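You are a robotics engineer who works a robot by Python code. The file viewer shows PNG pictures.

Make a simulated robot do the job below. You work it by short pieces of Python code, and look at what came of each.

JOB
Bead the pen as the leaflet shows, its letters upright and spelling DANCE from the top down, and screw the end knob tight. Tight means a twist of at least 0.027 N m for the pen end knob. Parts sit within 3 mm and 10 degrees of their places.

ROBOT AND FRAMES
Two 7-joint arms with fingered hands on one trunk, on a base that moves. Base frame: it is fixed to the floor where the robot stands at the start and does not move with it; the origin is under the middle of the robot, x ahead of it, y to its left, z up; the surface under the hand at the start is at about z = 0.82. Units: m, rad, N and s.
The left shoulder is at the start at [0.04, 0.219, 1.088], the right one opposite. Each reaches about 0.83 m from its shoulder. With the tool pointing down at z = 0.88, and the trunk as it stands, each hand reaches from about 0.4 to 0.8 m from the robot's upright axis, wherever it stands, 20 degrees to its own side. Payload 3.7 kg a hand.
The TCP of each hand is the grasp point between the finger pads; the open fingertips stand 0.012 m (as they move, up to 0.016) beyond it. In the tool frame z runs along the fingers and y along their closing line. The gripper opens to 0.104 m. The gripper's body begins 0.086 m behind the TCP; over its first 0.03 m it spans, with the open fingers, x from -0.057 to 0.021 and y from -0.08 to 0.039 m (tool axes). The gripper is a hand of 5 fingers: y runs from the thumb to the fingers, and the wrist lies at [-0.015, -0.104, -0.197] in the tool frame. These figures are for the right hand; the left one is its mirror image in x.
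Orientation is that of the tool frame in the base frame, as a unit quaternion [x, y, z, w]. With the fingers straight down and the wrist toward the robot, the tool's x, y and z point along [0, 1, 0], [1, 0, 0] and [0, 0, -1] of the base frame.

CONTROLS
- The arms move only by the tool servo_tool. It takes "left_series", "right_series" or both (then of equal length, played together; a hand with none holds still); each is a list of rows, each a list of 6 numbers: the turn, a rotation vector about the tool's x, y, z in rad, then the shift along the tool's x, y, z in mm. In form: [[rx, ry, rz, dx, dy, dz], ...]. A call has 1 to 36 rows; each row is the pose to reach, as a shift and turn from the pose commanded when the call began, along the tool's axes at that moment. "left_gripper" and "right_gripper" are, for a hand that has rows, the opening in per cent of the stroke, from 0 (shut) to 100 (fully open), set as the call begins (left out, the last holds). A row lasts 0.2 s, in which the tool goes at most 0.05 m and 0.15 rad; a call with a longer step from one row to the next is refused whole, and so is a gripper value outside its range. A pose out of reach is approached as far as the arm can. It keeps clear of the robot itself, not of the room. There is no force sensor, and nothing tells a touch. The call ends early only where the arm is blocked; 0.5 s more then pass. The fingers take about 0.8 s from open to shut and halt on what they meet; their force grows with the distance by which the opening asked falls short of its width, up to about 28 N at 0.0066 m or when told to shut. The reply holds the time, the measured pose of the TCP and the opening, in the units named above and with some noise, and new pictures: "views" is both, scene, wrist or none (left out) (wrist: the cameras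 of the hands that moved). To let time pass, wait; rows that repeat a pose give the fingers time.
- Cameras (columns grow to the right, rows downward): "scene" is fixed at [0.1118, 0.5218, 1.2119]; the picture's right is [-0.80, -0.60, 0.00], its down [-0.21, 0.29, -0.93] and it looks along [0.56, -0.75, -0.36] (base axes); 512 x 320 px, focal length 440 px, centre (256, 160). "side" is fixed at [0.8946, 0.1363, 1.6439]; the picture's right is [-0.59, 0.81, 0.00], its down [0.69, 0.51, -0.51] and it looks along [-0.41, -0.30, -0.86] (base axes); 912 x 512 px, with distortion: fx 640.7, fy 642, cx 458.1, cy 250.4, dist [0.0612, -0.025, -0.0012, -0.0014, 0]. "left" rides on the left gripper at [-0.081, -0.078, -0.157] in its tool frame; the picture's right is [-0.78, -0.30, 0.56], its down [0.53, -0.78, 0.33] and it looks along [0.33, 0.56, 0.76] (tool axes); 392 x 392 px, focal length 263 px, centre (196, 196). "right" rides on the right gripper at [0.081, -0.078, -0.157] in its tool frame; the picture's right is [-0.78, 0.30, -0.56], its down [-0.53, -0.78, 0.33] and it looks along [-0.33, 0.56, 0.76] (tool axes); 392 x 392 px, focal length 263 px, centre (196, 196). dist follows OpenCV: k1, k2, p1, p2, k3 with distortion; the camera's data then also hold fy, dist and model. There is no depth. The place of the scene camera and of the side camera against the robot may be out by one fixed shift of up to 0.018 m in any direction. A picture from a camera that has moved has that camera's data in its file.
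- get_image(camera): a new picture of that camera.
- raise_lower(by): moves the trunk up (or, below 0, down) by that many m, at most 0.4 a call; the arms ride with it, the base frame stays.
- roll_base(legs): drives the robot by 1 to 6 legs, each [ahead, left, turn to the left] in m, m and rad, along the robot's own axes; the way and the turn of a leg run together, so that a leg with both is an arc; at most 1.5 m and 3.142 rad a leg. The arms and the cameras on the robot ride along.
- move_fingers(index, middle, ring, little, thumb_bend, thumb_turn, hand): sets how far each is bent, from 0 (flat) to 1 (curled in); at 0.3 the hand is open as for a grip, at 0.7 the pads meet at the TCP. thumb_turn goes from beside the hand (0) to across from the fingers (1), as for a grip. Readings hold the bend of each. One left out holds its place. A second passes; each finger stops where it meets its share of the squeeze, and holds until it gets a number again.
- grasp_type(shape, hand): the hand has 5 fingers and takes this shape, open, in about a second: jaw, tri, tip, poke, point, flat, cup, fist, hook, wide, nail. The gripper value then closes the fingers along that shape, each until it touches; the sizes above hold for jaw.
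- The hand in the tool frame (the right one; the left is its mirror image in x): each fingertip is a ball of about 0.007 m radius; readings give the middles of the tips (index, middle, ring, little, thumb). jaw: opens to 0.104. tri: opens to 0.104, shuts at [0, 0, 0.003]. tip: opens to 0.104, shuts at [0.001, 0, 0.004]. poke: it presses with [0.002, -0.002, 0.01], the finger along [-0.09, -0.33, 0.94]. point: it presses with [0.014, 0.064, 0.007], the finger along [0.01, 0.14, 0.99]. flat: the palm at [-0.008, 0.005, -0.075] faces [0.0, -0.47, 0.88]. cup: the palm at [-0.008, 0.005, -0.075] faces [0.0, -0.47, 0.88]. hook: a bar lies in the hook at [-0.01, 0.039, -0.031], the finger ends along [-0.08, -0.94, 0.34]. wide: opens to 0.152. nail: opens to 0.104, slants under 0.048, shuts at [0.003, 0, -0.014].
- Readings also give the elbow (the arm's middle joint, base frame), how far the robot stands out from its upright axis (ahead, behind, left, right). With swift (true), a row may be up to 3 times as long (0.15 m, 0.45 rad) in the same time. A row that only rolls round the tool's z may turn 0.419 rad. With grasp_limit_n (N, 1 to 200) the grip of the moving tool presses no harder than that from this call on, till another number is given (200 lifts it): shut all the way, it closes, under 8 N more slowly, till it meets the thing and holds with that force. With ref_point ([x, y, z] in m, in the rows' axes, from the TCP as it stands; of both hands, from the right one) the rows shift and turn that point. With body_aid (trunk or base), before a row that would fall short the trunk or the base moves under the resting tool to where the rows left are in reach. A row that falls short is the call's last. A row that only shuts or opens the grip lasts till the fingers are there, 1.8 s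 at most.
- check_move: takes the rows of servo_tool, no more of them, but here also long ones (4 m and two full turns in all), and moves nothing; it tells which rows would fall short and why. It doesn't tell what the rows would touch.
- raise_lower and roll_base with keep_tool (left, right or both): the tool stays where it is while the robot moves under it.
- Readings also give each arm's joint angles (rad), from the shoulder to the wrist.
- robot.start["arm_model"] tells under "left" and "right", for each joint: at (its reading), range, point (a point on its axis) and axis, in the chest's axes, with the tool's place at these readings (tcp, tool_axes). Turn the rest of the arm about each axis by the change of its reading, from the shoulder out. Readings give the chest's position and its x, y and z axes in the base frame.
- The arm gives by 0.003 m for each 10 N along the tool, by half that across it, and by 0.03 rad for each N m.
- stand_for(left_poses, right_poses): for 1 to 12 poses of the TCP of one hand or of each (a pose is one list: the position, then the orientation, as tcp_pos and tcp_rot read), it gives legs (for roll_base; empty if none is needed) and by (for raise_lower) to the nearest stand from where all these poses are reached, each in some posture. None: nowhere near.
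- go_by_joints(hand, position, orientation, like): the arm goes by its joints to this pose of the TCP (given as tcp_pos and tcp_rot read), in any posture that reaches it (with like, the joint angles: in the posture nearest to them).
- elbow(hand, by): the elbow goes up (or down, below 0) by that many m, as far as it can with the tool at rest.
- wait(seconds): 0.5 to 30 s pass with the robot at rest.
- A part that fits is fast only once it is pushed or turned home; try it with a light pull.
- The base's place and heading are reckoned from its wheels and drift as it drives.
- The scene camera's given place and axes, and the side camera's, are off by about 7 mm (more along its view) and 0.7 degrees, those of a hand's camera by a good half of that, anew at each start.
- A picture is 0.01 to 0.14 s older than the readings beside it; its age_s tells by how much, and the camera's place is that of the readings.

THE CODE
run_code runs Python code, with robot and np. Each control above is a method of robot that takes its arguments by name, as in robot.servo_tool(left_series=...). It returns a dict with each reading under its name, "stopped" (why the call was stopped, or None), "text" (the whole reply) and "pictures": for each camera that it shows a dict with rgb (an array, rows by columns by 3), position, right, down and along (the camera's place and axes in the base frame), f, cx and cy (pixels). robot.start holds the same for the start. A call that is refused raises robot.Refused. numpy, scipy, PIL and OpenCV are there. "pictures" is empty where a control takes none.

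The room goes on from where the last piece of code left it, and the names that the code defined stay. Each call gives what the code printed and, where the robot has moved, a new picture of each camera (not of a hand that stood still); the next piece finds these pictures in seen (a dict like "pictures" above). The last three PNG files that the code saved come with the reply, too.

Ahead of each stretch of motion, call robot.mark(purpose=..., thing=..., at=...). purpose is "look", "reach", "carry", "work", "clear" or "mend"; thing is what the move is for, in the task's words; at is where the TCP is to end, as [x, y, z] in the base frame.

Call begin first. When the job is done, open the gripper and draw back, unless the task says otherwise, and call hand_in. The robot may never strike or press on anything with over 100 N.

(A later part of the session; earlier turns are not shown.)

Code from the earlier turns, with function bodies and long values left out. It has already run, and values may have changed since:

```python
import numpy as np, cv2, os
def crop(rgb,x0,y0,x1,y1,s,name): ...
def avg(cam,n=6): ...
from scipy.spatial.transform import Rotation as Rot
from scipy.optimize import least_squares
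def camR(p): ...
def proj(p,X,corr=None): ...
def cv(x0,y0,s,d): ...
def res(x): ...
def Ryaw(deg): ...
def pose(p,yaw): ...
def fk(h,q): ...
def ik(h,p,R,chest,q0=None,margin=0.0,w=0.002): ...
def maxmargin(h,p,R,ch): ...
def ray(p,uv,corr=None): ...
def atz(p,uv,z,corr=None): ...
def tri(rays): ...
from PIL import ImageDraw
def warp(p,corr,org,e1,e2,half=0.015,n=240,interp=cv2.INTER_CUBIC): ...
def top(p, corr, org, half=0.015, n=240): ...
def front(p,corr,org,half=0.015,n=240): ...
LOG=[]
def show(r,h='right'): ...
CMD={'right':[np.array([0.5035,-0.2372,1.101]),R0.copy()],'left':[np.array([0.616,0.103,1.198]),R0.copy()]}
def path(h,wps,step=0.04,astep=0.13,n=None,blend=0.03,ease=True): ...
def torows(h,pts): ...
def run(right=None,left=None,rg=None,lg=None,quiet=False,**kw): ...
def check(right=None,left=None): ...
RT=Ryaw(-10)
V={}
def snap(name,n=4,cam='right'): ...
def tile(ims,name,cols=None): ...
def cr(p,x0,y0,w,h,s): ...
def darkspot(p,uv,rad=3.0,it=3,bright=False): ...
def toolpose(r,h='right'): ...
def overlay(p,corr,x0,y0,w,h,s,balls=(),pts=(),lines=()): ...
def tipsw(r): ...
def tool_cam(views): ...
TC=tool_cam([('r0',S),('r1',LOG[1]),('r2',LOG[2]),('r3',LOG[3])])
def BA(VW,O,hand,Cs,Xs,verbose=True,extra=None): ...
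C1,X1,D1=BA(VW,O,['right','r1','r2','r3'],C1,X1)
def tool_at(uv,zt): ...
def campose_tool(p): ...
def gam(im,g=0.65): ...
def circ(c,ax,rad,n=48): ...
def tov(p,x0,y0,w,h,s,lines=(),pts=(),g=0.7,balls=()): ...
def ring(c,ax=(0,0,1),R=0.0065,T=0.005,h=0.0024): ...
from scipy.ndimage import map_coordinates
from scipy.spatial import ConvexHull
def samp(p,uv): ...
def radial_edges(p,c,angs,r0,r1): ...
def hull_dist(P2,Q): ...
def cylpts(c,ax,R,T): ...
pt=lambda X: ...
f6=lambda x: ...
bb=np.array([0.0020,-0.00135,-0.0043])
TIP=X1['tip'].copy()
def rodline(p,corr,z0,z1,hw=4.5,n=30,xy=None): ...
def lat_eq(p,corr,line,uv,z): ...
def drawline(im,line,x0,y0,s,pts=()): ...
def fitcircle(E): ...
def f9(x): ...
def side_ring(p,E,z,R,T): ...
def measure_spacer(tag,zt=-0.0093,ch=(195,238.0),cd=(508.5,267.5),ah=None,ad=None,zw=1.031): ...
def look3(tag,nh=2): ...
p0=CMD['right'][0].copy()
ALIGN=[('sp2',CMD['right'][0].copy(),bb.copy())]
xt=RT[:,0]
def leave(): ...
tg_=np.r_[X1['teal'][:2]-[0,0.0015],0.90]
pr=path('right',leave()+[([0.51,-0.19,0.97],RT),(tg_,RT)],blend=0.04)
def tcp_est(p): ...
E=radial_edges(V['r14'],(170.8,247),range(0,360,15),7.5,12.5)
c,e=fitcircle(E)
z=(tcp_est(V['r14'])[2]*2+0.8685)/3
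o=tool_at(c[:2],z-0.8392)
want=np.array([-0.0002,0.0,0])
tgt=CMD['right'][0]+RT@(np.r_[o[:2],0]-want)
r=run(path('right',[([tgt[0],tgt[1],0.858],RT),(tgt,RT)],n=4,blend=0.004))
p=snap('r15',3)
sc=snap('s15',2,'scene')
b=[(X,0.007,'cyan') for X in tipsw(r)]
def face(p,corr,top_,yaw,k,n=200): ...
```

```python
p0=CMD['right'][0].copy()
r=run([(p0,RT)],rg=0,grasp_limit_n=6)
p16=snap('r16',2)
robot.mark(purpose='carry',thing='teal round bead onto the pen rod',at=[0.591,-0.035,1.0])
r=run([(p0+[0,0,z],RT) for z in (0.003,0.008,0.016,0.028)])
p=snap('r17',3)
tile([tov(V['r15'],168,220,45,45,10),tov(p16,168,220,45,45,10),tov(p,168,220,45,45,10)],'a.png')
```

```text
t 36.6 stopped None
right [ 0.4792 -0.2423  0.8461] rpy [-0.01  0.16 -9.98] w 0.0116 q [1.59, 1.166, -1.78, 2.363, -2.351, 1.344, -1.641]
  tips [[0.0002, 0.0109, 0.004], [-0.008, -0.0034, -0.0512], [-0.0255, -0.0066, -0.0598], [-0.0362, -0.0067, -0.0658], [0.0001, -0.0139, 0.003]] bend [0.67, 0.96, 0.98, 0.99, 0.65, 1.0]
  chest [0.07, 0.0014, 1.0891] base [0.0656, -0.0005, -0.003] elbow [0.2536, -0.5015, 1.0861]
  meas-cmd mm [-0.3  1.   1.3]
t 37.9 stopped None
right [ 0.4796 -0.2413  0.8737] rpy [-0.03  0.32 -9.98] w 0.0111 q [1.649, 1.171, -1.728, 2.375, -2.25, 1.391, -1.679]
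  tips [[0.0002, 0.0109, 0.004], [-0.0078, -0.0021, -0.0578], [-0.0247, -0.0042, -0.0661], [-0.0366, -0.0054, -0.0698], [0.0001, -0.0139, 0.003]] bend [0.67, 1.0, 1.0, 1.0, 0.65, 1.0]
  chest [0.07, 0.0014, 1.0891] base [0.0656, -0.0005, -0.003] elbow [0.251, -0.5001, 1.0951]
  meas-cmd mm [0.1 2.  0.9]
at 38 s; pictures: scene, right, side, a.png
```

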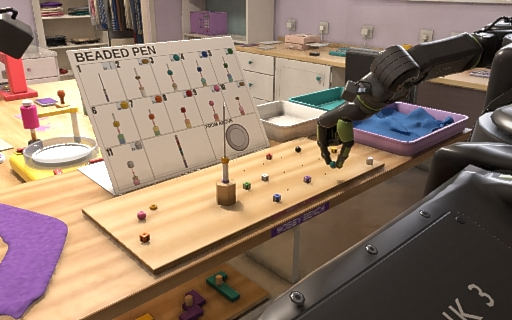

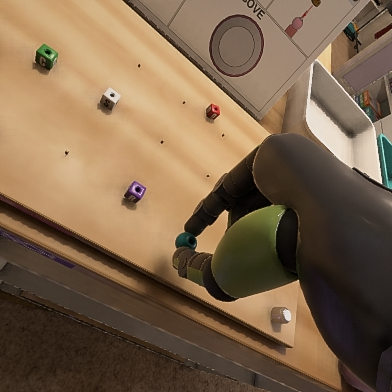

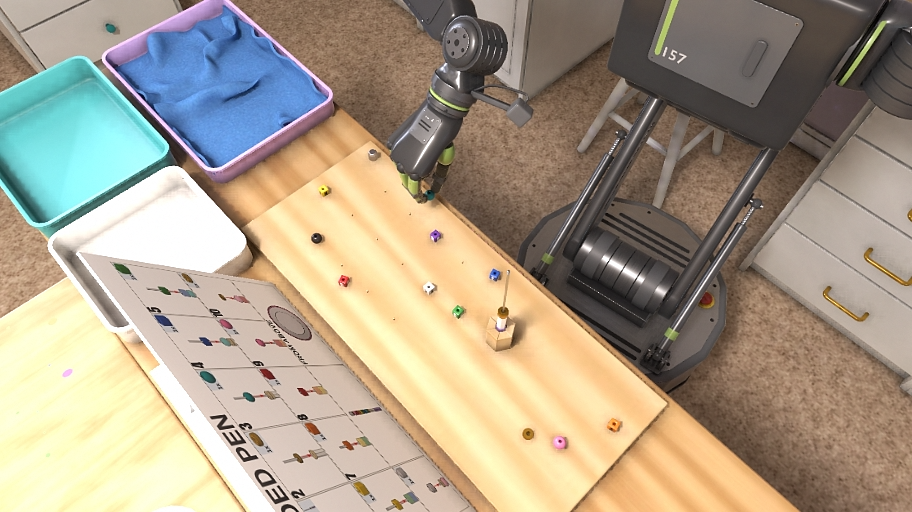

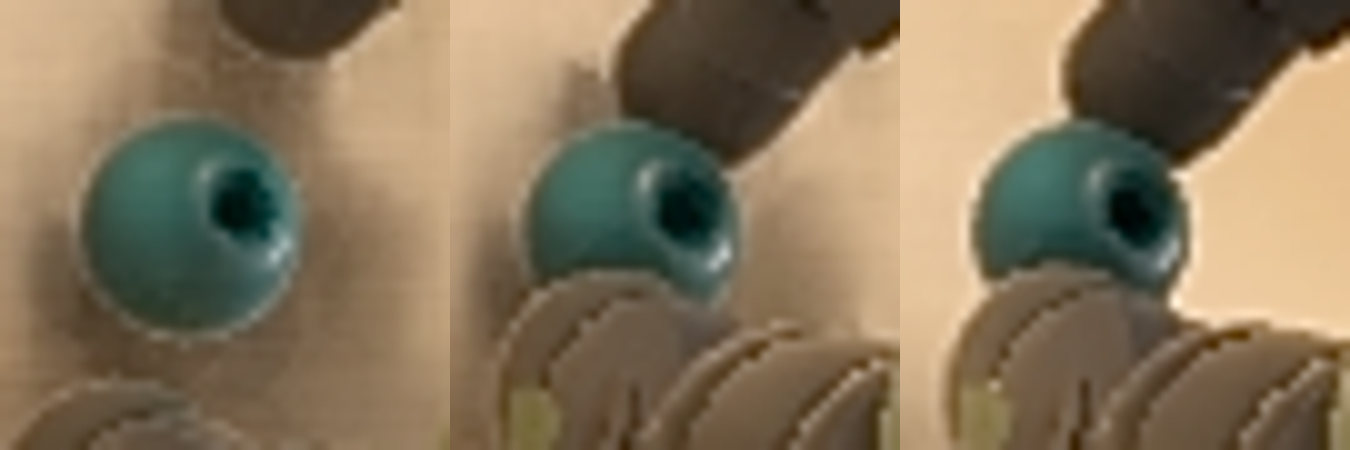

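```python
# tip height in commanded terms, from the picture after the first release
c_,d_=ray(TC,(214.5,231.4),C1['right']); tt=((np.array([0.0016,-0.0012])-c_[:2])@d_[:2])/(d_[:2]@d_[:2]); q=c_+tt*d_; print('tip in tool',q*1000, 'tip z cmd',V['r12']['cmd'][0][2]-q[2])
ROD=np.array([0.5907,-0.0368,V['r12']['cmd'][0][2]-q[2]])
def round_in_tool(p,c0,zt,angs):
    E=radial_edges(p,c0,angs,8.5,13); c,e=fitcircle(E); h=darkspot(p,c[:2]+[5,-1.8],3.2)
    o=tool_at(c[:2],zt); print('circle',c,round(e,2),'tool',o*1000,'hole offset px',h-c[:2]); return o,c,h
o15,c15,h15=round_in_tool(V['r15'],(187,242.7),0.0065,range(0,360,15))
AR=list(range(165,275,8))+list(range(-15,25,8))
o,c,h=round_in_tool(V['r17'],(186,243),0.0068,AR)
def carry_to_rod(bb,gap=0.004,R=None,side=-1):
    R=RT if R is None else R
    tgt=ROD+[0,0,gap]-R@bb; p0=CMD['right'][0]; u=p0[:2]-tgt[:2]; Lh=np.linalg.norm(u); u/=Lh
    a=min(0.075,Lh*0.8); b=min(0.035,Lh*0.4)
    w=[(np.r_[tgt[:2]+u*a,tgt[2]-0.01],R),(np.r_[tgt[:2]+u*b,tgt[2]+0.014],R),(tgt+[0,0,0.014],R),(tgt,R)]
    return path('right',w,step=0.033,blend=0.016)
bb=o+[0,0,0.007]
pr=carry_to_rod(bb); print(np.array([x[0] for x in pr]))
r=run(pr)
def lateral(tag,uvh_fn,uvd_fn,ztop=1.008):
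    p=snap('r'+tag,4); sd=snap('d'+tag,3,'side'); sc=snap('s'+tag,2,'scene')
    Lh=rodline(p,C1['right'],ZLOW,ztop); Ld=rodline(sd,C1['side'],ZLOW,ztop-0.002,hw=3.5)
    return p,sd,sc,Lh,Ld
ZLOW=0.95
p,sd,sc,Lh,Ld=lateral('18',None,None)
tile([drawline(gam(cr(p,160,220,45,45,10),.7),Lh,160,220,10),drawline(gam(cr(sd,494,250,30,30,15),.7),Ld,494,250,15),gam(cr(sc,209,84,30,30,15),.7)],'a.png')
```

```text
tip in tool [  1.7009  -1.1021 -28.4793] tip z cmd 1.0219908101633859
circle [186.6687 242.6285  10.5747] 0.35 tool [ 0.1841 -0.0047  6.5   ] hole offset px [ 4.9949 -1.6341]
circle [186.1424 243.1721  10.9758] 0.11 tool [ 0.2906 -0.4381  6.8   ] hole offset px [ 4.8289 -1.7909]
[[ 0.4847 -0.2338  0.8834]
 [ 0.4949 -0.2148  0.9047]
 [ 0.5052 -0.1958  0.926 ]
 [ 0.5155 -0.1768  0.9473]
 [ 0.5258 -0.1578  0.9686]
 [ 0.5361 -0.1388  0.9899]
 [ 0.5464 -0.1198  1.0111]
 [ 0.557  -0.1002  1.0316]
 [ 0.5693 -0.0774  1.0473]
 [ 0.5829 -0.0523  1.0538]
 [ 0.5908 -0.0376  1.0492]
 [ 0.5911 -0.0372  1.0398]]
t 41.5 stopped None
right [ 0.5903 -0.0362  1.0393] rpy [ 0.    0.   -9.98] w 0.0111 q [1.923, 0.356, -1.532, 1.648, -1.871, 1.627, -1.705]
  tips [[0.0002, 0.0109, 0.004], [-0.0078, -0.0021, -0.0578], [-0.0247, -0.0042, -0.0661], [-0.0366, -0.0054, -0.0698], [0.0001, -0.0139, 0.003]] bend [0.67, 1.0, 1.0, 1.0, 0.65, 1.0]
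  chest [0.0692, 0.0021, 1.0873] base [0.0656, -0.0005, -0.003] elbow [0.3939, -0.31, 1.1916]
  meas-cmd mm [-0.8  1.  -0.5]
at 41 s; pictures: scene, right, side, a.png
```

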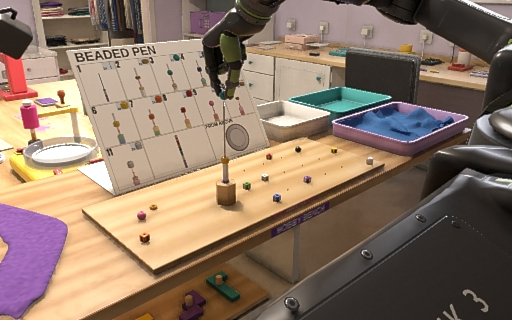

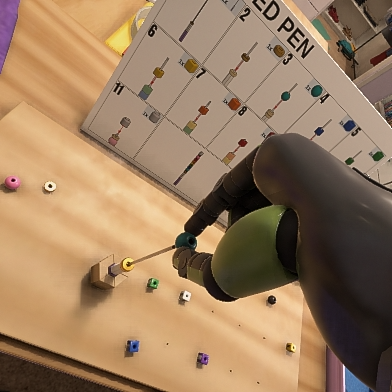

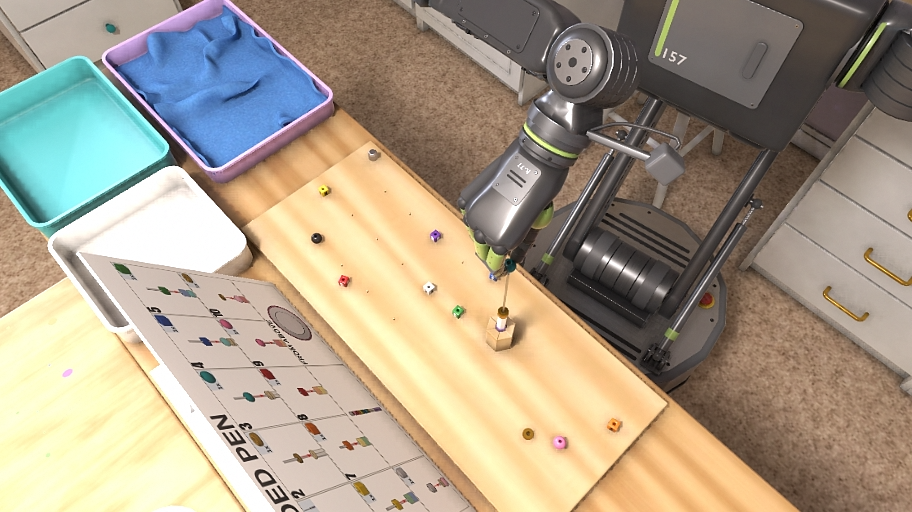

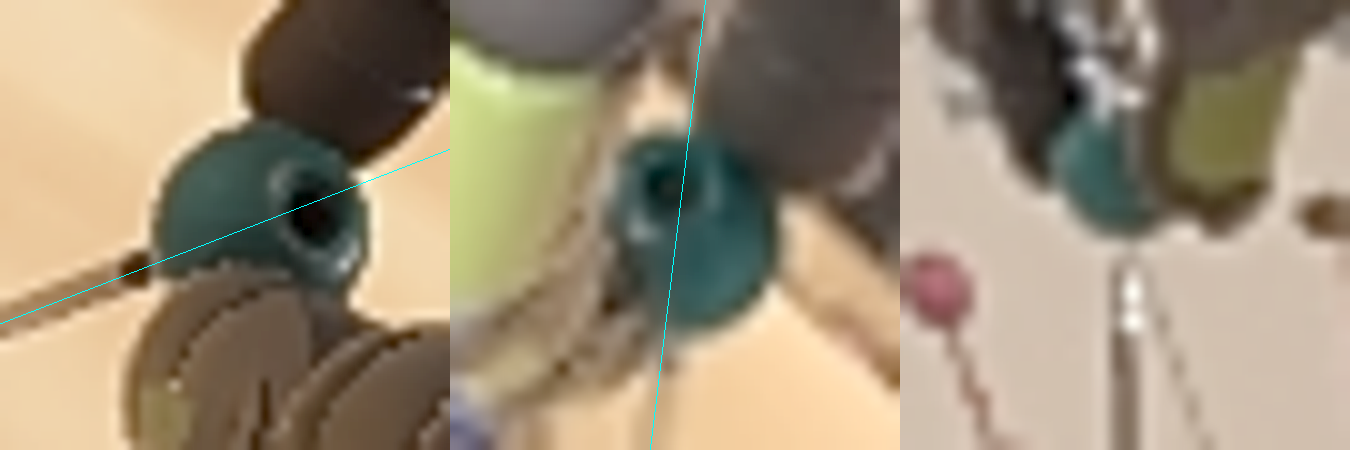

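```python
def solve_lat(p,Lh,uvh,sd,Ld,uvd,z=1.03):
    eq=[lat_eq(p,C1['right'],Lh,uvh,z),lat_eq(sd,C1['side'],Ld,uvd,z)]
    d=np.linalg.solve(np.array([e[0] for e in eq]),[e[1] for e in eq]); print('lat mm',[round(float(e/np.linalg.norm(J)*1000),2) for J,e in eq],'bead-rod',d*1000); return d
o,c,h=round_in_tool(p,(186,243),0.0068,AR)
Ed=radial_edges(sd,(509.2,265.3),[-150,-135,-120,-105,-15,0,15,30,45,60,75,90],5,9); cd,e=fitcircle(Ed); print(cd,e)
hd=darkspot(sd,(508.5,262.5),2.2); print(hd)
d=solve_lat(p,Lh,c[:2],sd,Ld,cd[:2]); d2=solve_lat(p,Lh,h,sd,Ld,hd)
```

```text
circle [186.1099 243.356   11.0467] 0.14 tool [ 0.2661 -0.5754  6.8   ] hole offset px [ 4.7642 -1.7989]
[509.5772 265.8313   6.6628] 0.2573839369337274
[508.356  262.5309]
lat mm [0.73, 0.52] bead-rod [-0.9632  0.0796]
lat mm [0.76, -1.24] bead-rod [ 0.0598 -1.3723]
at 41 s; pictures: none, as the robot has not moved
```

```python
p0=CMD['right'][0]+[0.00085,0,0]
r=run([(p0+[0,0,-z],RT) for z in (0.0008,0.002,0.004,0.006,0.009,0.012)])
look3('19')
```

```text
t 42.9 stopped None
right [ 0.5922 -0.0368  1.0284] rpy [  0.     0.   -10.14] w 0.0111 q [1.906, 0.361, -1.545, 1.667, -1.888, 1.616, -1.689]
  tips [[0.0002, 0.0109, 0.004], [-0.0078, -0.0021, -0.0578], [-0.0247, -0.0042, -0.0661], [-0.0366, -0.0054, -0.0698], [0.0001, -0.0139, 0.003]] bend [0.67, 1.0, 1.0, 1.0, 0.65, 1.0]
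  chest [0.0693, 0.0022, 1.0873] base [0.0656, -0.0005, -0.003] elbow [0.3976, -0.3122, 1.189]
  meas-cmd mm [0.3 0.4 0.6]
at 43 s; pictures: scene, right, side, a.png
```

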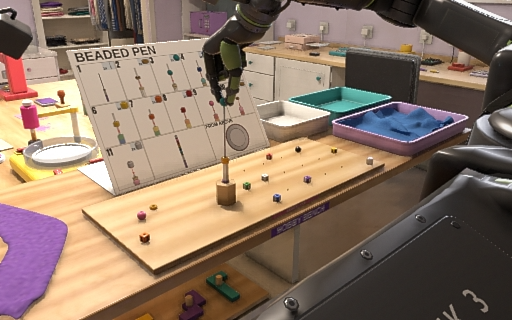

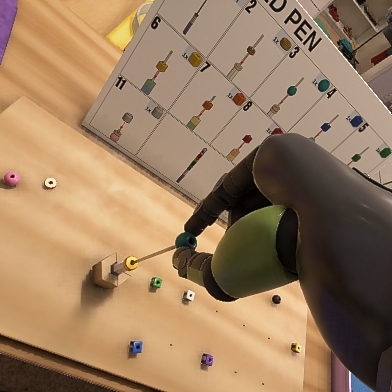

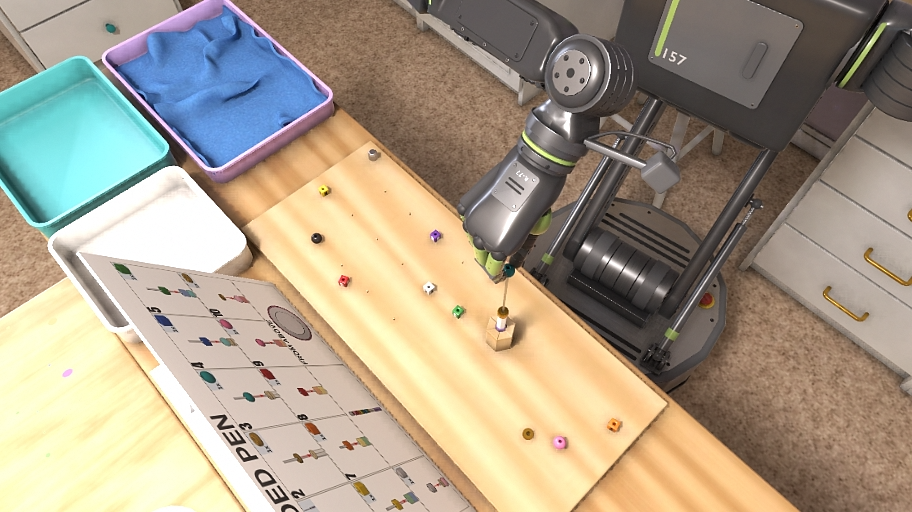

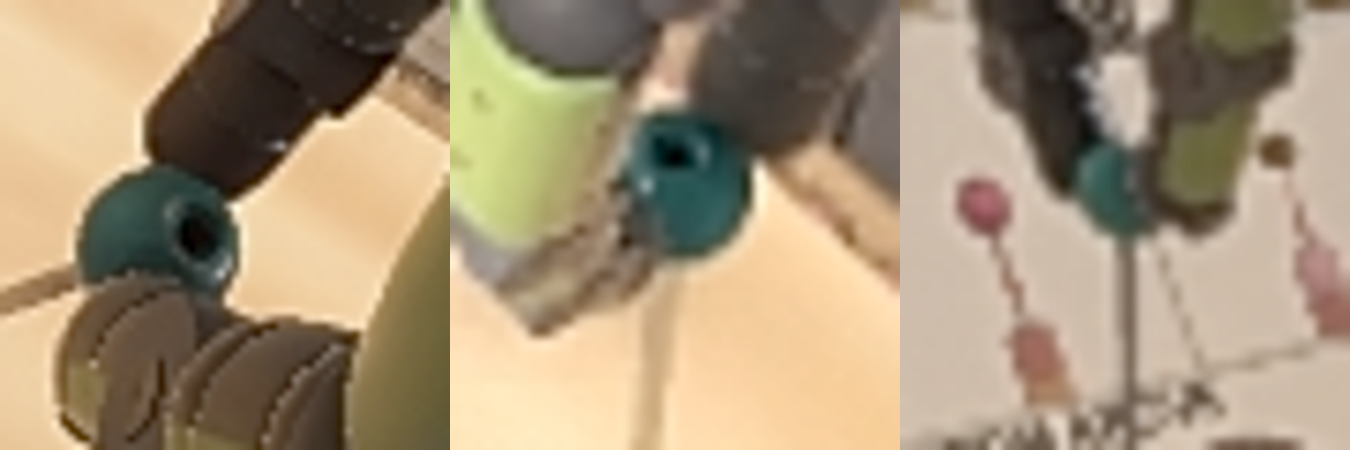

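```python
ALIGN.append(('teal',CMD['right'][0].copy(),o.copy())); print('rod in cmd',CMD['right'][0]+RT@o)
def slide_release(dz,g=27):
    p0=CMD['right'][0].copy(); n=max(1,int(np.ceil(dz/0.011)))
    if dz>0: run([(p0+[0,0,-dz*(i+1)/n],RT) for i in range(n)],quiet=True)
    return p0
slide_release(0.031)
robot.mark(purpose='clear',thing='teal round bead',at=list(map(float,CMD['right'][0]-0.045*xt)))
r=run([(CMD['right'][0],RT)],rg=27)
p=snap('r20',2); sc=snap('s20',2,'scene')
def leave(): return [(CMD['right'][0]-0.045*xt+[0,0,0.004],RT)]
YAW=dict(blue=6,green=-3,yellow=-22,orange=2,red=22)
tg_=np.r_[X1['blue_t'][:2]-[0,0.001],0.868]; Rb=Ryaw(YAW['blue'])
tile([gam(cr(p,120,205,110,75,5),.8),gam(cr(sc,200,90,50,90,5),.8)],'a.png')
```

```text
rod in cmd [ 0.5914 -0.0368  1.021 ]
t 45.3 stopped None
right [ 0.5902 -0.0362  0.9971] rpy [ 0.    0.   -9.98] w 0.0304 q [1.859, 0.372, -1.58, 1.707, -1.936, 1.583, -1.646]
  tips [[-0.0007, 0.0221, 0.0046], [-0.0085, -0.0042, -0.0496], [-0.0248, -0.0062, -0.0579], [-0.0363, -0.0071, -0.0628], [0.0005, -0.0221, 0.0026]] bend [0.58, 0.95, 0.97, 0.97, 0.58, 1.0]
  chest [0.0693, 0.0022, 1.0873] base [0.0656, -0.0005, -0.003] elbow [0.3987, -0.3179, 1.1723]
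  meas-cmd mm [-1.7  1.   0.3]
at 45 s; pictures: scene, right, side, a.png
```

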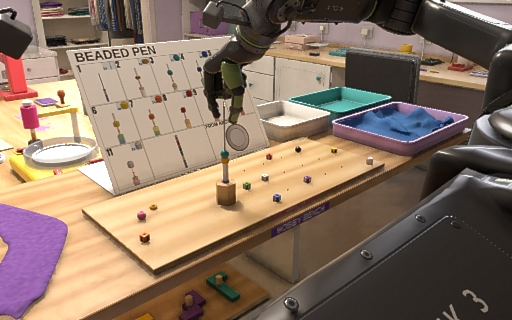

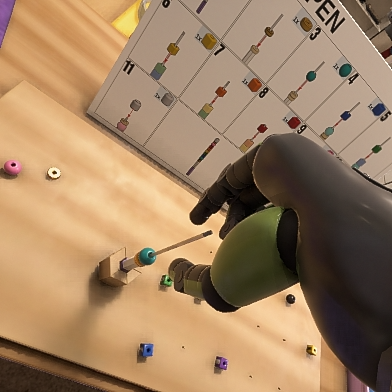

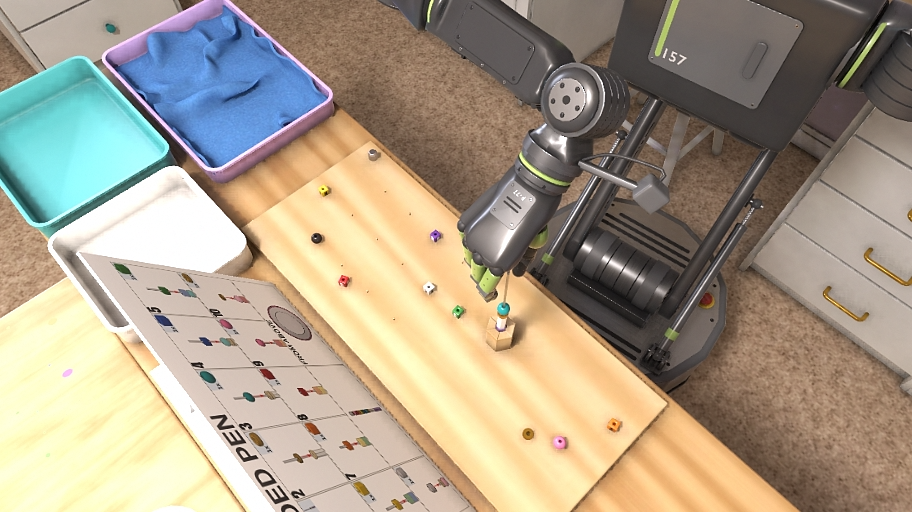

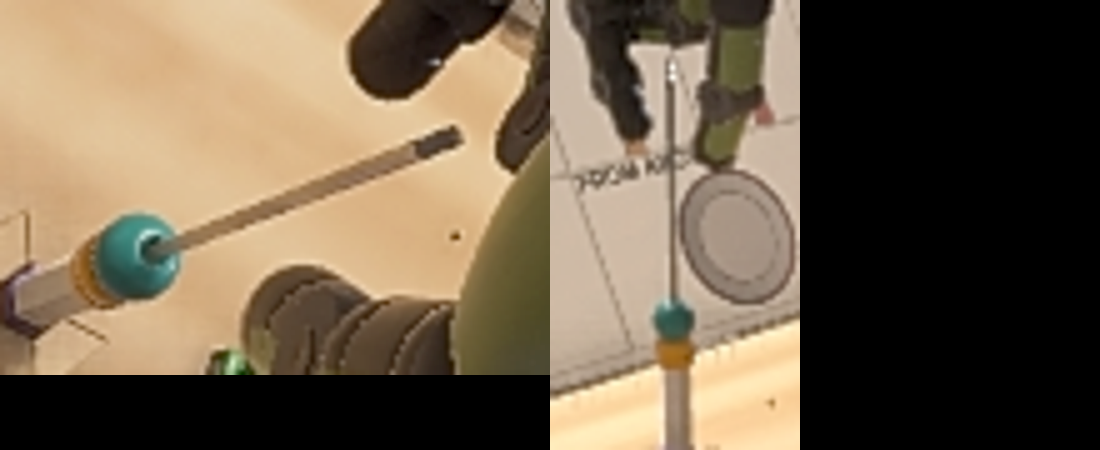

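```python
robot.mark(purpose='reach',thing='blue letter bead E',at=[float(tg_[0]),float(tg_[1]),0.845])
r=run(path('right',leave()+[([0.53,-0.097,0.93],Ryaw(3)),(np.r_[tg_[:2],0.89],Rb),(tg_,Rb)],step=0.033,blend=0.025))
def cubepts(c,yaw,tilt=(0,0),a=0.006,rr=0.001,full=False):
    """c: top-face centre in a frame whose +z points DOWN the bead (tool frame)"""
    Rm=Rot.from_rotvec([tilt[0],tilt[1],0]).as_matrix()@Rot.from_euler('z',yaw).as_matrix()
    P_=[]
    for sx in(-1,1):
        for sy in(-1,1):
            for sz in(-1,1):
                b=np.array([sx,sy,sz])*(a-rr)
                for v in ([1,0,0],[0,1,0],[0,0,1],[.707,.707,0],[.707,0,.707],[0,.707,.707],[.577,.577,.577]):
                    P_.append(b+rr*np.array(v)*[sx,sy,sz])
    return np.array(c)+(np.array(P_)+[0,0,a])@Rm.T
def cubelines(c,yaw,tilt=(0,0),a=0.006):
    Rm=Rot.from_rotvec([tilt[0],tilt[1],0]).as_matrix()@Rot.from_euler('z',yaw).as_matrix()
    sq=np.array([[1,1],[1,-1],[-1,-1],[-1,1],[1,1]])*a
    T=[np.array(c)+Rm@np.r_[s,0] for s in sq]; B=[np.array(c)+Rm@np.r_[s,2*a] for s in sq]
    return [(T,'cyan'),(B,'magenta')]+[([T[i],B[i]],'magenta') for i in range(4)]
def chroma_edges(p,c,angs,r0,r1):
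    im=p['rgb'].astype(float)+6; ch=im/im.sum(2,keepdims=True)
    q={'rgb':np.dstack([ch*600,np.log(im.sum(2))[:,:,None]*25])}
    out=[]
    for a in np.radians(angs):
        rr=np.arange(r0,r1,0.05); uv=np.array(c)+rr[:,None]*[np.cos(a),np.sin(a)]
        v=np.stack([map_coordinates(q['rgb'][:,:,k],[uv[:,1]-0.5,uv[:,0]-0.5],order=1) for k in range(4)],1)
        g=np.linalg.norm(v[20:]-v[:-20],axis=1); i=np.argmax(g)+10; out.append(uv[i])
    return np.array(out)
def normal_edges(p,P2,keep=None,w=2.2,step=1.3):
    h=ConvexHull(P2); Vx=P2[h.vertices]; out=[]
    for i in range(len(Vx)):
        a,b=Vx[i],Vx[(i+1)%len(Vx)]; Ln=np.linalg.norm(b-a)
        if Ln<3: continue
        d=(b-a)/Ln; nn=np.array([d[1],-d[0]])
        for t in np.arange(0.8,Ln-0.5,step):
            c=a+d*t
            if keep is not None and not keep(c): continue
            ss=np.arange(-w-0.5,w+0.5,0.1); uv=c+ss[:,None]*nn; v=samp(p,uv)
            g=np.linalg.norm(v[10:]-v[:-10],axis=1); out.append(uv[np.argmax(g)+5])
    return np.array(out)
def fit_cube(p,zt,c0=None,yaw0=0.0,keep=None,fit_tilt=False,a=0.0061):
    if c0 is None: c0=np.array([0,0,zt])
    h=darkspot(p,pt(np.r_[c0[:2],zt]),3.5,5); o=tool_at(h,zt+0.0006); x=np.array([o[0],o[1],yaw0,0,0])
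    for w in (2.2,1.5,1.2):
        E=normal_edges(p,pt(cubepts([x[0],x[1],zt],x[2],x[3:],a)),keep,w)
        f=lambda x:np.r_[hull_dist(pt(cubepts([x[0],x[1],zt],x[2],x[3:],a)),E),x[3:]*(4 if fit_tilt else 300)]
        s=least_squares(f,x,x_scale=[1e-3,1e-3,.1,.1,.1],loss='cauchy',f_scale=0.3); x=s.x
    print('cube tool xy',x[:2]*1000,'yaw(tool z) deg',np.degrees(x[2]).round(1),'tilt',np.degrees(x[3:]).round(1),'hole',o[:2]*1000,'res',np.median(np.abs(s.fun)).round(2),len(E))
    return x,E
def cube_view(p,x,zt,E=None,s=11,n=40):
    u=pt([x[0],x[1],zt+0.006]); x0,y0=int(u[0]-n/2),int(u[1]-n/2)
    im=tov(p,x0,y0,n,n,s,cubelines([x[0],x[1],zt],x[2],x[3:])); d=ImageDraw.Draw(im)
    if E is not None:
        for e in E: q=(e-[x0,y0])*s; d.ellipse([q[0]-1.5,q[1]-1.5,q[0]+1.5,q[1]+1.5],fill='red')
    return [tov(p,x0,y0,n,n,s),im]
ZT=0.8439
p=snap('r21',3); z=(tcp_est(p)[2]*2+CMD['right'][0][2]+0.0005)/3; print(z)
x,E=fit_cube(p,z-ZT); tile(cube_view(p,x,z-ZT,E),'a.png')
```

```text
t 47.5 stopped None
right [ 0.5164 -0.095   0.8696] rpy [0.01 0.16 6.  ] w 0.0305 q [1.651, 0.702, -1.728, 2.171, -2.224, 1.349, -1.665]
  tips [[-0.0007, 0.0221, 0.0046], [-0.0084, -0.004, -0.0478], [-0.0257, -0.0073, -0.0557], [-0.0352, -0.008, -0.0613], [0.0005, -0.0221, 0.0026]] bend [0.58, 0.93, 0.95, 0.96, 0.58, 1.0]
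  chest [0.0702, 0.0006, 1.0864] base [0.0656, -0.0005, -0.003] elbow [0.3643, -0.4085, 1.1038]
  meas-cmd mm [-0.9  0.7  1.6]
0.8692660908085602
cube tool xy [0.5517 1.0033] yaw(tool z) deg -0.4 tilt [-0. -0.] hole [0.1864 0.954 ] res 0.32 46
at 48 s; pictures: scene, right, side, a.png
```

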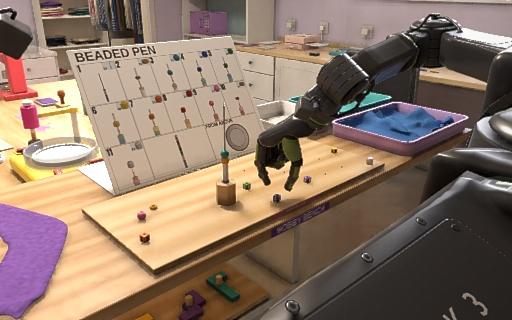

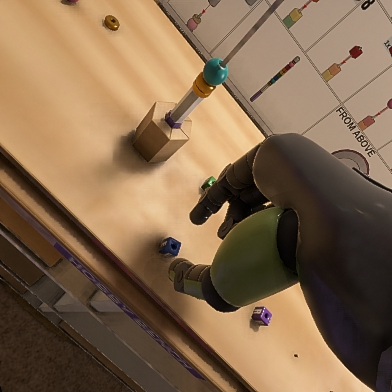

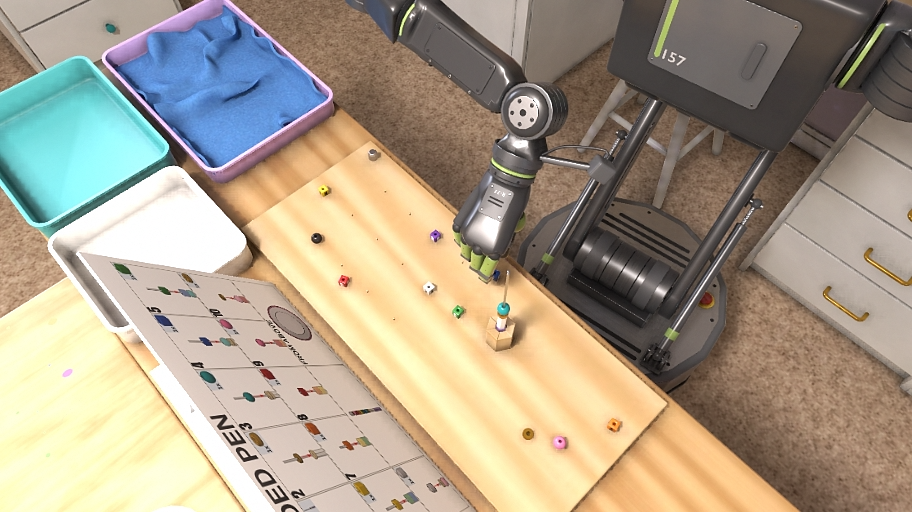

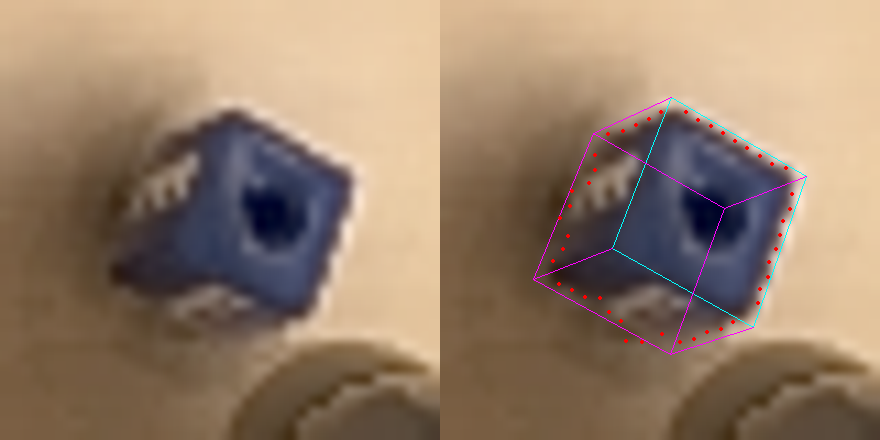

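```python
WANT=np.array([0.0002,-0.0004,0])
def pick(o,dyaw,zc,thing,lim=6,tag='x'):
    p0,Rc=CMD['right']; Rn=Rc@Rot.from_euler('z',dyaw).as_matrix()
    tgt=p0+Rc@np.r_[o[:2],0]-Rn@WANT; tgt[2]=zc
    r=run(path('right',[([tgt[0],tgt[1],zc+0.012],Rn),(tgt,Rn)],n=4,blend=0.004))
    pa=snap('r'+tag+'a',1)
    r=run([(tgt,Rn)],rg=0,grasp_limit_n=lim)
    zg=(np.array(LOG[-1]['right_tcp_pos'])[2]+np.array(LOG[-2]['right_tcp_pos'])[2]+campose_tool(pa)[0][2])/3
    pb=snap('r'+tag+'b',1)
    robot.mark(purpose='carry',thing=thing+' onto the pen rod',at=[0.591,-0.035,1.0])
    r=run([(tgt+[0,0,z],Rn) for z in (0.003,0.008,0.016,0.028)])
    return zg,pa,pb,snap('r'+tag+'c',3)
zg,pa,pb,p=pick(np.r_[x[:2]*0.7+0.3*np.array([0.0002,0.00095]),0],0,0.8438,'blue letter bead E',tag='22')
print(zg)
keepF=lambda c:(c[1]<244.5 and not (c[0]>183.5 and c[0]<197.5 and c[1]<237)) 
zt=zg-ZT
x,E=fit_cube(p,zt,keep=keepF,a=0.0059)
tile([tov(pa,166,222,40,40,11),tov(pb,166,222,40,40,11)]+cube_view(p,x,zt,E),'a.png')
```

```text
t 48.6 stopped None
right [ 0.5182 -0.094   0.846 ] rpy [-0.07  0.25  6.  ] w 0.0305 q [1.599, 0.691, -1.758, 2.157, -2.297, 1.326, -1.644]
  tips [[-0.0007, 0.0221, 0.0046], [-0.0084, -0.004, -0.0478], [-0.0257, -0.0073, -0.0557], [-0.0352, -0.008, -0.0613], [0.0005, -0.0221, 0.0026]] bend [0.58, 0.93, 0.95, 0.96, 0.58, 1.0]
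  chest [0.0702, 0.0006, 1.0864] base [0.0656, -0.0005, -0.003] elbow [0.3645, -0.4075, 1.0895]
  meas-cmd mm [-0.5  1.4  2.2]
t 50.1 stopped None
right [ 0.5183 -0.094   0.8463] rpy [0.01 0.16 6.  ] w 0.0086 q [1.6, 0.691, -1.758, 2.157, -2.295, 1.326, -1.642]
  tips [[0.0011, 0.009, 0.004], [-0.0085, -0.0035, -0.0487], [-0.0249, -0.0065, -0.0586], [-0.0368, -0.0083, -0.0649], [0.0013, -0.013, 0.0027]] bend [0.67, 0.94, 0.97, 0.97, 0.66, 1.0]
  chest [0.0702, 0.0006, 1.0864] base [0.0656, -0.0005, -0.003] elbow [0.3645, -0.4075, 1.0895]
  meas-cmd mm [-0.4  1.4  2.5]
t 51.4 stopped None
right [ 0.5179 -0.0953  0.8736] rpy [-0.07  0.25  6.  ] w 0.0085 q [1.655, 0.7, -1.716, 2.166, -2.213, 1.354, -1.676]
  tips [[0.0011, 0.009, 0.004], [-0.0081, -0.0029, -0.0587], [-0.0256, -0.005, -0.0654], [-0.0367, -0.006, -0.0711], [-0.0001, -0.0125, 0.0028]] bend [0.67, 1.0, 1.0, 1.0, 0.66, 1.0]
  chest [0.0701, 0.0006, 1.0864] base [0.0656, -0.0005, -0.003] elbow [0.3633, -0.4064, 1.1019]
  meas-cmd mm [-0.8  0.1  1.8]
0.845662681936853
cube tool xy [-0.8577 -0.1627] yaw(tool z) deg -2.9 tilt [0. 0.] hole [-1.7755  0.1894] res 0.12 14
at 51 s; pictures: scene, right, side, a.png
```

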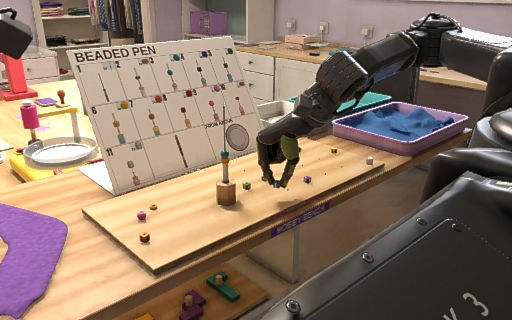

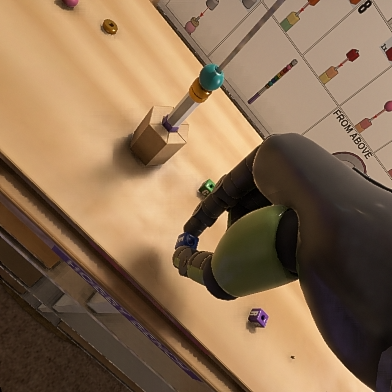

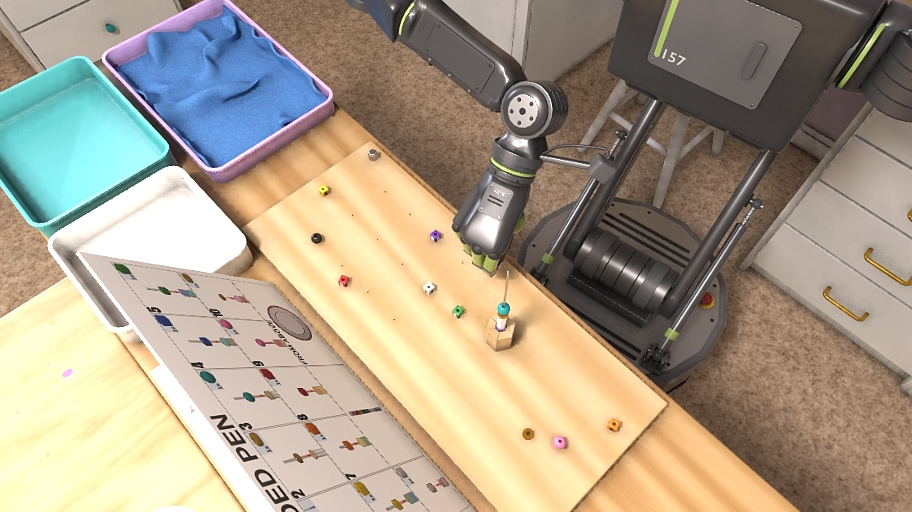

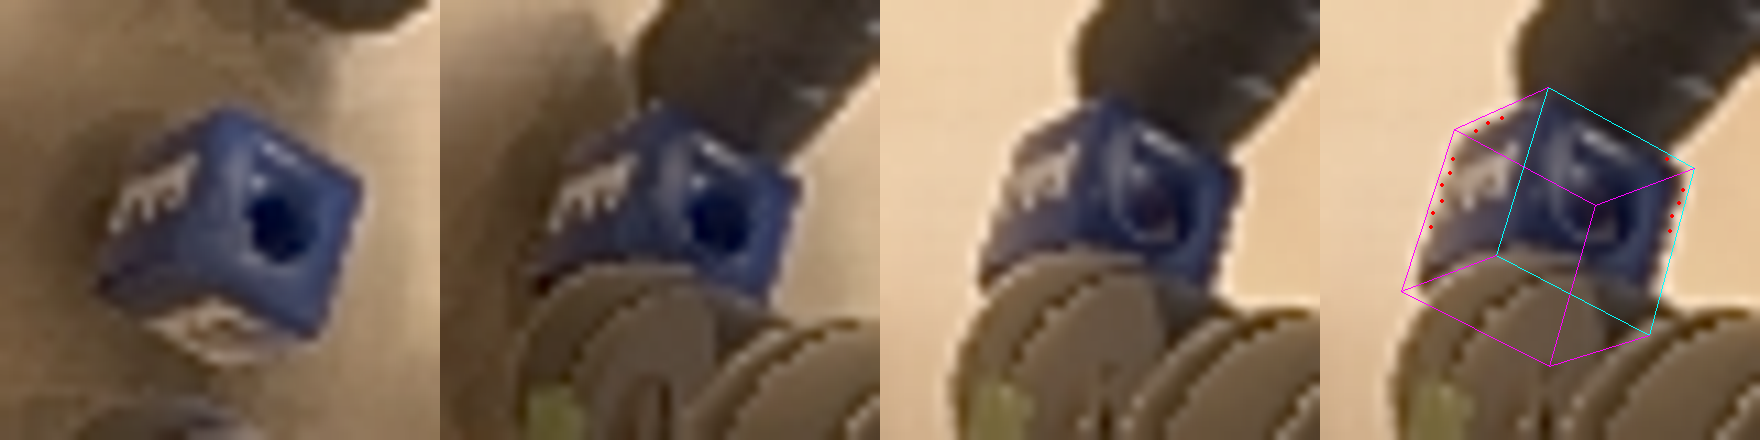

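```python
x0=np.array([-0.0008,-0.0005,0,0.0057])
for w in (2,1.3):
    E=normal_edges(pa,pt(cubepts([x0[0],x0[1],zt],x0[2],(0,0),x0[3])),None,w)
    s=least_squares(lambda x:hull_dist(pt(cubepts([x[0],x[1],zt],x[2],(0,0),x[3])),E),x0,x_scale=[1e-3,1e-3,.1,1e-3],loss='cauchy',f_scale=0.3); x0=s.x
print('free cube',x0[:2]*1000,np.degrees(x0[2]),x0[3]*2000,np.median(np.abs(s.fun)))
CA=x0[3]
def fit_held(p,zt,x=None):
    x=np.array([0,-0.0004,0,0,0.]) if x is None else np.array(x)
    keep=lambda c:((c[0]<184.5 and c[1]<246.0) or (c[0]>193 and 239.5<c[1]<248.5))
    for w in (2.2,1.5,1.2):
        E=normal_edges(p,pt(cubepts([x[0],x[1],zt],x[2],x[3:],CA)),keep,w,0.8)
        f=lambda x:np.r_[hull_dist(pt(cubepts([x[0],x[1],zt],x[2],x[3:],CA)),E),x[3:]*6,x[2]*2]
        s=least_squares(f,x,x_scale=[1e-3,1e-3,.1,.1,.1],loss='cauchy',f_scale=0.3); x=s.x
    print('held xy',x[:2]*1000,'yaw',np.degrees(x[2]).round(1),'tilt',np.degrees(x[3:]).round(1),'res',np.median(np.abs(s.fun)).round(2),len(E))
    return x,E
x,E=fit_held(p,zt,[x0[0],x0[1],0,0,0])
ROD[:2]=[0.5912,-0.0368]
bb=np.array([x[0],x[1],zt+0.0118])
r=run(carry_to_rod(bb))
ZLOW=0.955
p,sd,sc,Lh,Ld=lateral('23',None,None)
x,E=fit_held(p,zt,x)
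def cube_side(sd,zc,yaw):
    """silhouette of the held cube in the side picture; returns image point of its middle"""
    def P2(x):
        Q=cubepts([0,0,0],0,(0,0),CA)@Ryaw(yaw).T+[x[0],x[1],zc]
        return proj(sd,Q,C1['side'])
    return P2
def views3(p,sd,sc,Lh,Ld,ph=(),pd=(),lines=()):
    return [drawline(tov(p,163,220,45,45,10,lines),Lh,163,220,10,ph),drawline(gam(cr(sd,497,253,24,24,18.75),.7),Ld,497,253,18.75,pd),gam(cr(sc,209,84,30,30,15),.7)]
uvh=pt([x[0],x[1],zt+0.006])
tile(views3(p,sd,sc,Lh,Ld,[uvh],(),cubelines([x[0],x[1],zt],x[2],x[3:],CA)),'a.png')
print(lat_eq(p,C1['right'],Lh,uvh,1.03))
```

```text
free cube [-0.7511 -0.0954] -1.5053992594110635 11.84740574624472 0.24926381917043727
held xy [-0.8246 -0.1232] yaw -2.1 tilt [ 0.8 -0.2] res 0.1 31
t 53.8 stopped None
right [ 0.591  -0.0362  1.0425] rpy [  0.04   0.41 -10.14] w 0.0084 q [1.937, 0.351, -1.538, 1.635, -1.852, 1.627, -1.716]
  tips [[0.0011, 0.009, 0.004], [-0.0081, -0.0029, -0.0587], [-0.0256, -0.005, -0.0654], [-0.037, -0.0054, -0.0713], [-0.0001, -0.0125, 0.0028]] bend [0.67, 1.0, 1.0, 1.0, 0.66, 1.0]
  chest [0.071, 0.002, 1.0847] base [0.0656, -0.0005, -0.003] elbow [0.3946, -0.3116, 1.1924]
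  meas-cmd mm [-0.5 -0.2  2.9]
held xy [-0.8556 -0.0692] yaw -1.0 tilt [1.2 0.3] res 0.11 29
(array([-1112.5746,  -795.6806]), np.float64(1.5229828869041517))
at 54 s; pictures: scene, right, side, a.png
```

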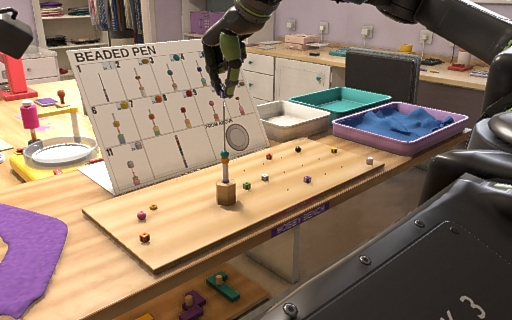

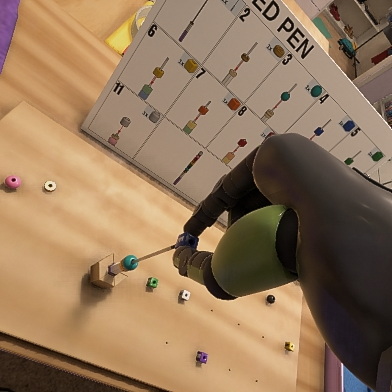

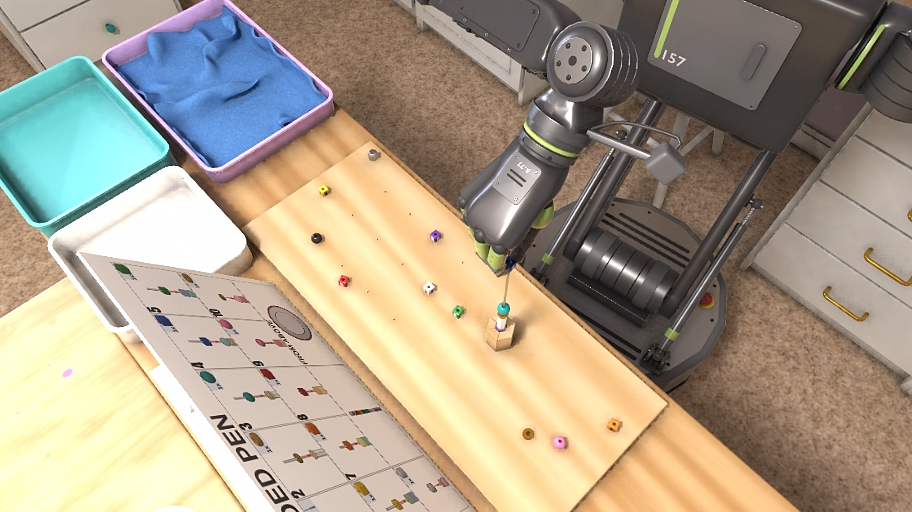

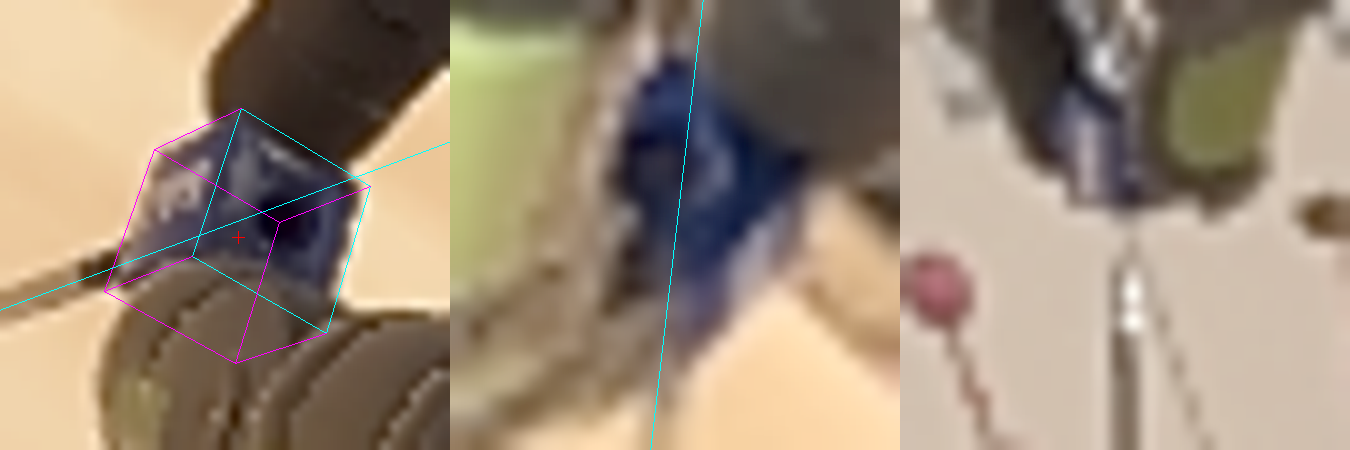

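```python
def side_cube(sd,Ld,tilt=(0,0),z0=1.040,show_=True):
    # top-face centre at (x,y,z): only lateral offset and height-in-picture are free
    lat=np.array([-0.4647,0.8855,0])
    def cen(x): return np.r_[TIP[:2],z0+x[1]]+lat*x[0]
    P2=lambda x:proj(sd,cubepts([0,0,0],0,tilt,CA)@RT.T+cen(x),C1['side'])
    best=None
    for zz in (-0.002,0,0.002):
        x=np.array([0.0,zz])
        for w in (1.8,1.2,1.0):
            c=proj(sd,cen(x)-[0,0,0.006],C1['side'])
            keep=lambda u:(-20<np.degrees(np.arctan2(*(u-c)[::-1]))<85) or (-150<np.degrees(np.arctan2(*(u-c)[::-1]))<-100)
            h=P2(x); hv=h[ConvexHull(h).vertices]; E=[]
            for i in range(len(hv)):
                a,b=hv[i],hv[(i+1)%len(hv)]; Ln=np.linalg.norm(b-a)
                if Ln<2: continue
                d=(b-a)/Ln; nn=np.array([d[1],-d[0]])
                for t in np.arange(0.4,Ln-0.3,0.6):
                    q=a+d*t
                    if not keep(q): continue
                    ss=np.arange(-w-0.5,w+0.5,0.1); uv=q+ss[:,None]*nn; v=samp(sd,uv); g=np.linalg.norm(v[10:]-v[:-10],axis=1); E.append(uv[np.argmax(g)+5])
            E=np.array(E); s=least_squares(lambda x:hull_dist(P2(x),E),x,x_scale=1e-3,loss='cauchy',f_scale=0.3); x=s.x
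        sc_=s.cost/len(E)
        if best is None or sc_<best[0]: best=(sc_,x,E)
    _,x,E=best; uv=proj(sd,cen(x)-[0,0,0.009],C1['side']); print('side fit',x*1000,round(best[0],3))
    q=dict(sd); q['rgb']=gam(sd['rgb'],0.7)
    Ls_=[([cen(x)+RT@v for v in L_],col) for L_,col in cubelines([0,0,0],0,tilt,CA)]+[(circ(cen(x),[0,0,1],0.0026),'lime')]
    im=drawline(overlay(q,C1['side'],497,253,24,24,18.75,lines=Ls_),Ld,497,253,18.75); d=ImageDraw.Draw(im)
    for e in E: u=(e-[497,253])*18.75; d.ellipse([u[0]-1.5,u[1]-1.5,u[0]+1.5,u[1]+1.5],fill='red')
    return uv,im
uvd,im=side_cube(sd,Ld); d=solve_lat(p,Lh,pt([x[0],x[1],zt+0.009]),sd,Ld,uvd)
tile([im,gam(cr(sd,497,253,24,24,18.75),.5)],'a.png')
```

```text
side fit [-0.7795  1.6946] 0.03
lat mm [1.12, -0.53] bead-rod [-0.6834 -0.9685]
at 54 s; pictures: a.png
```

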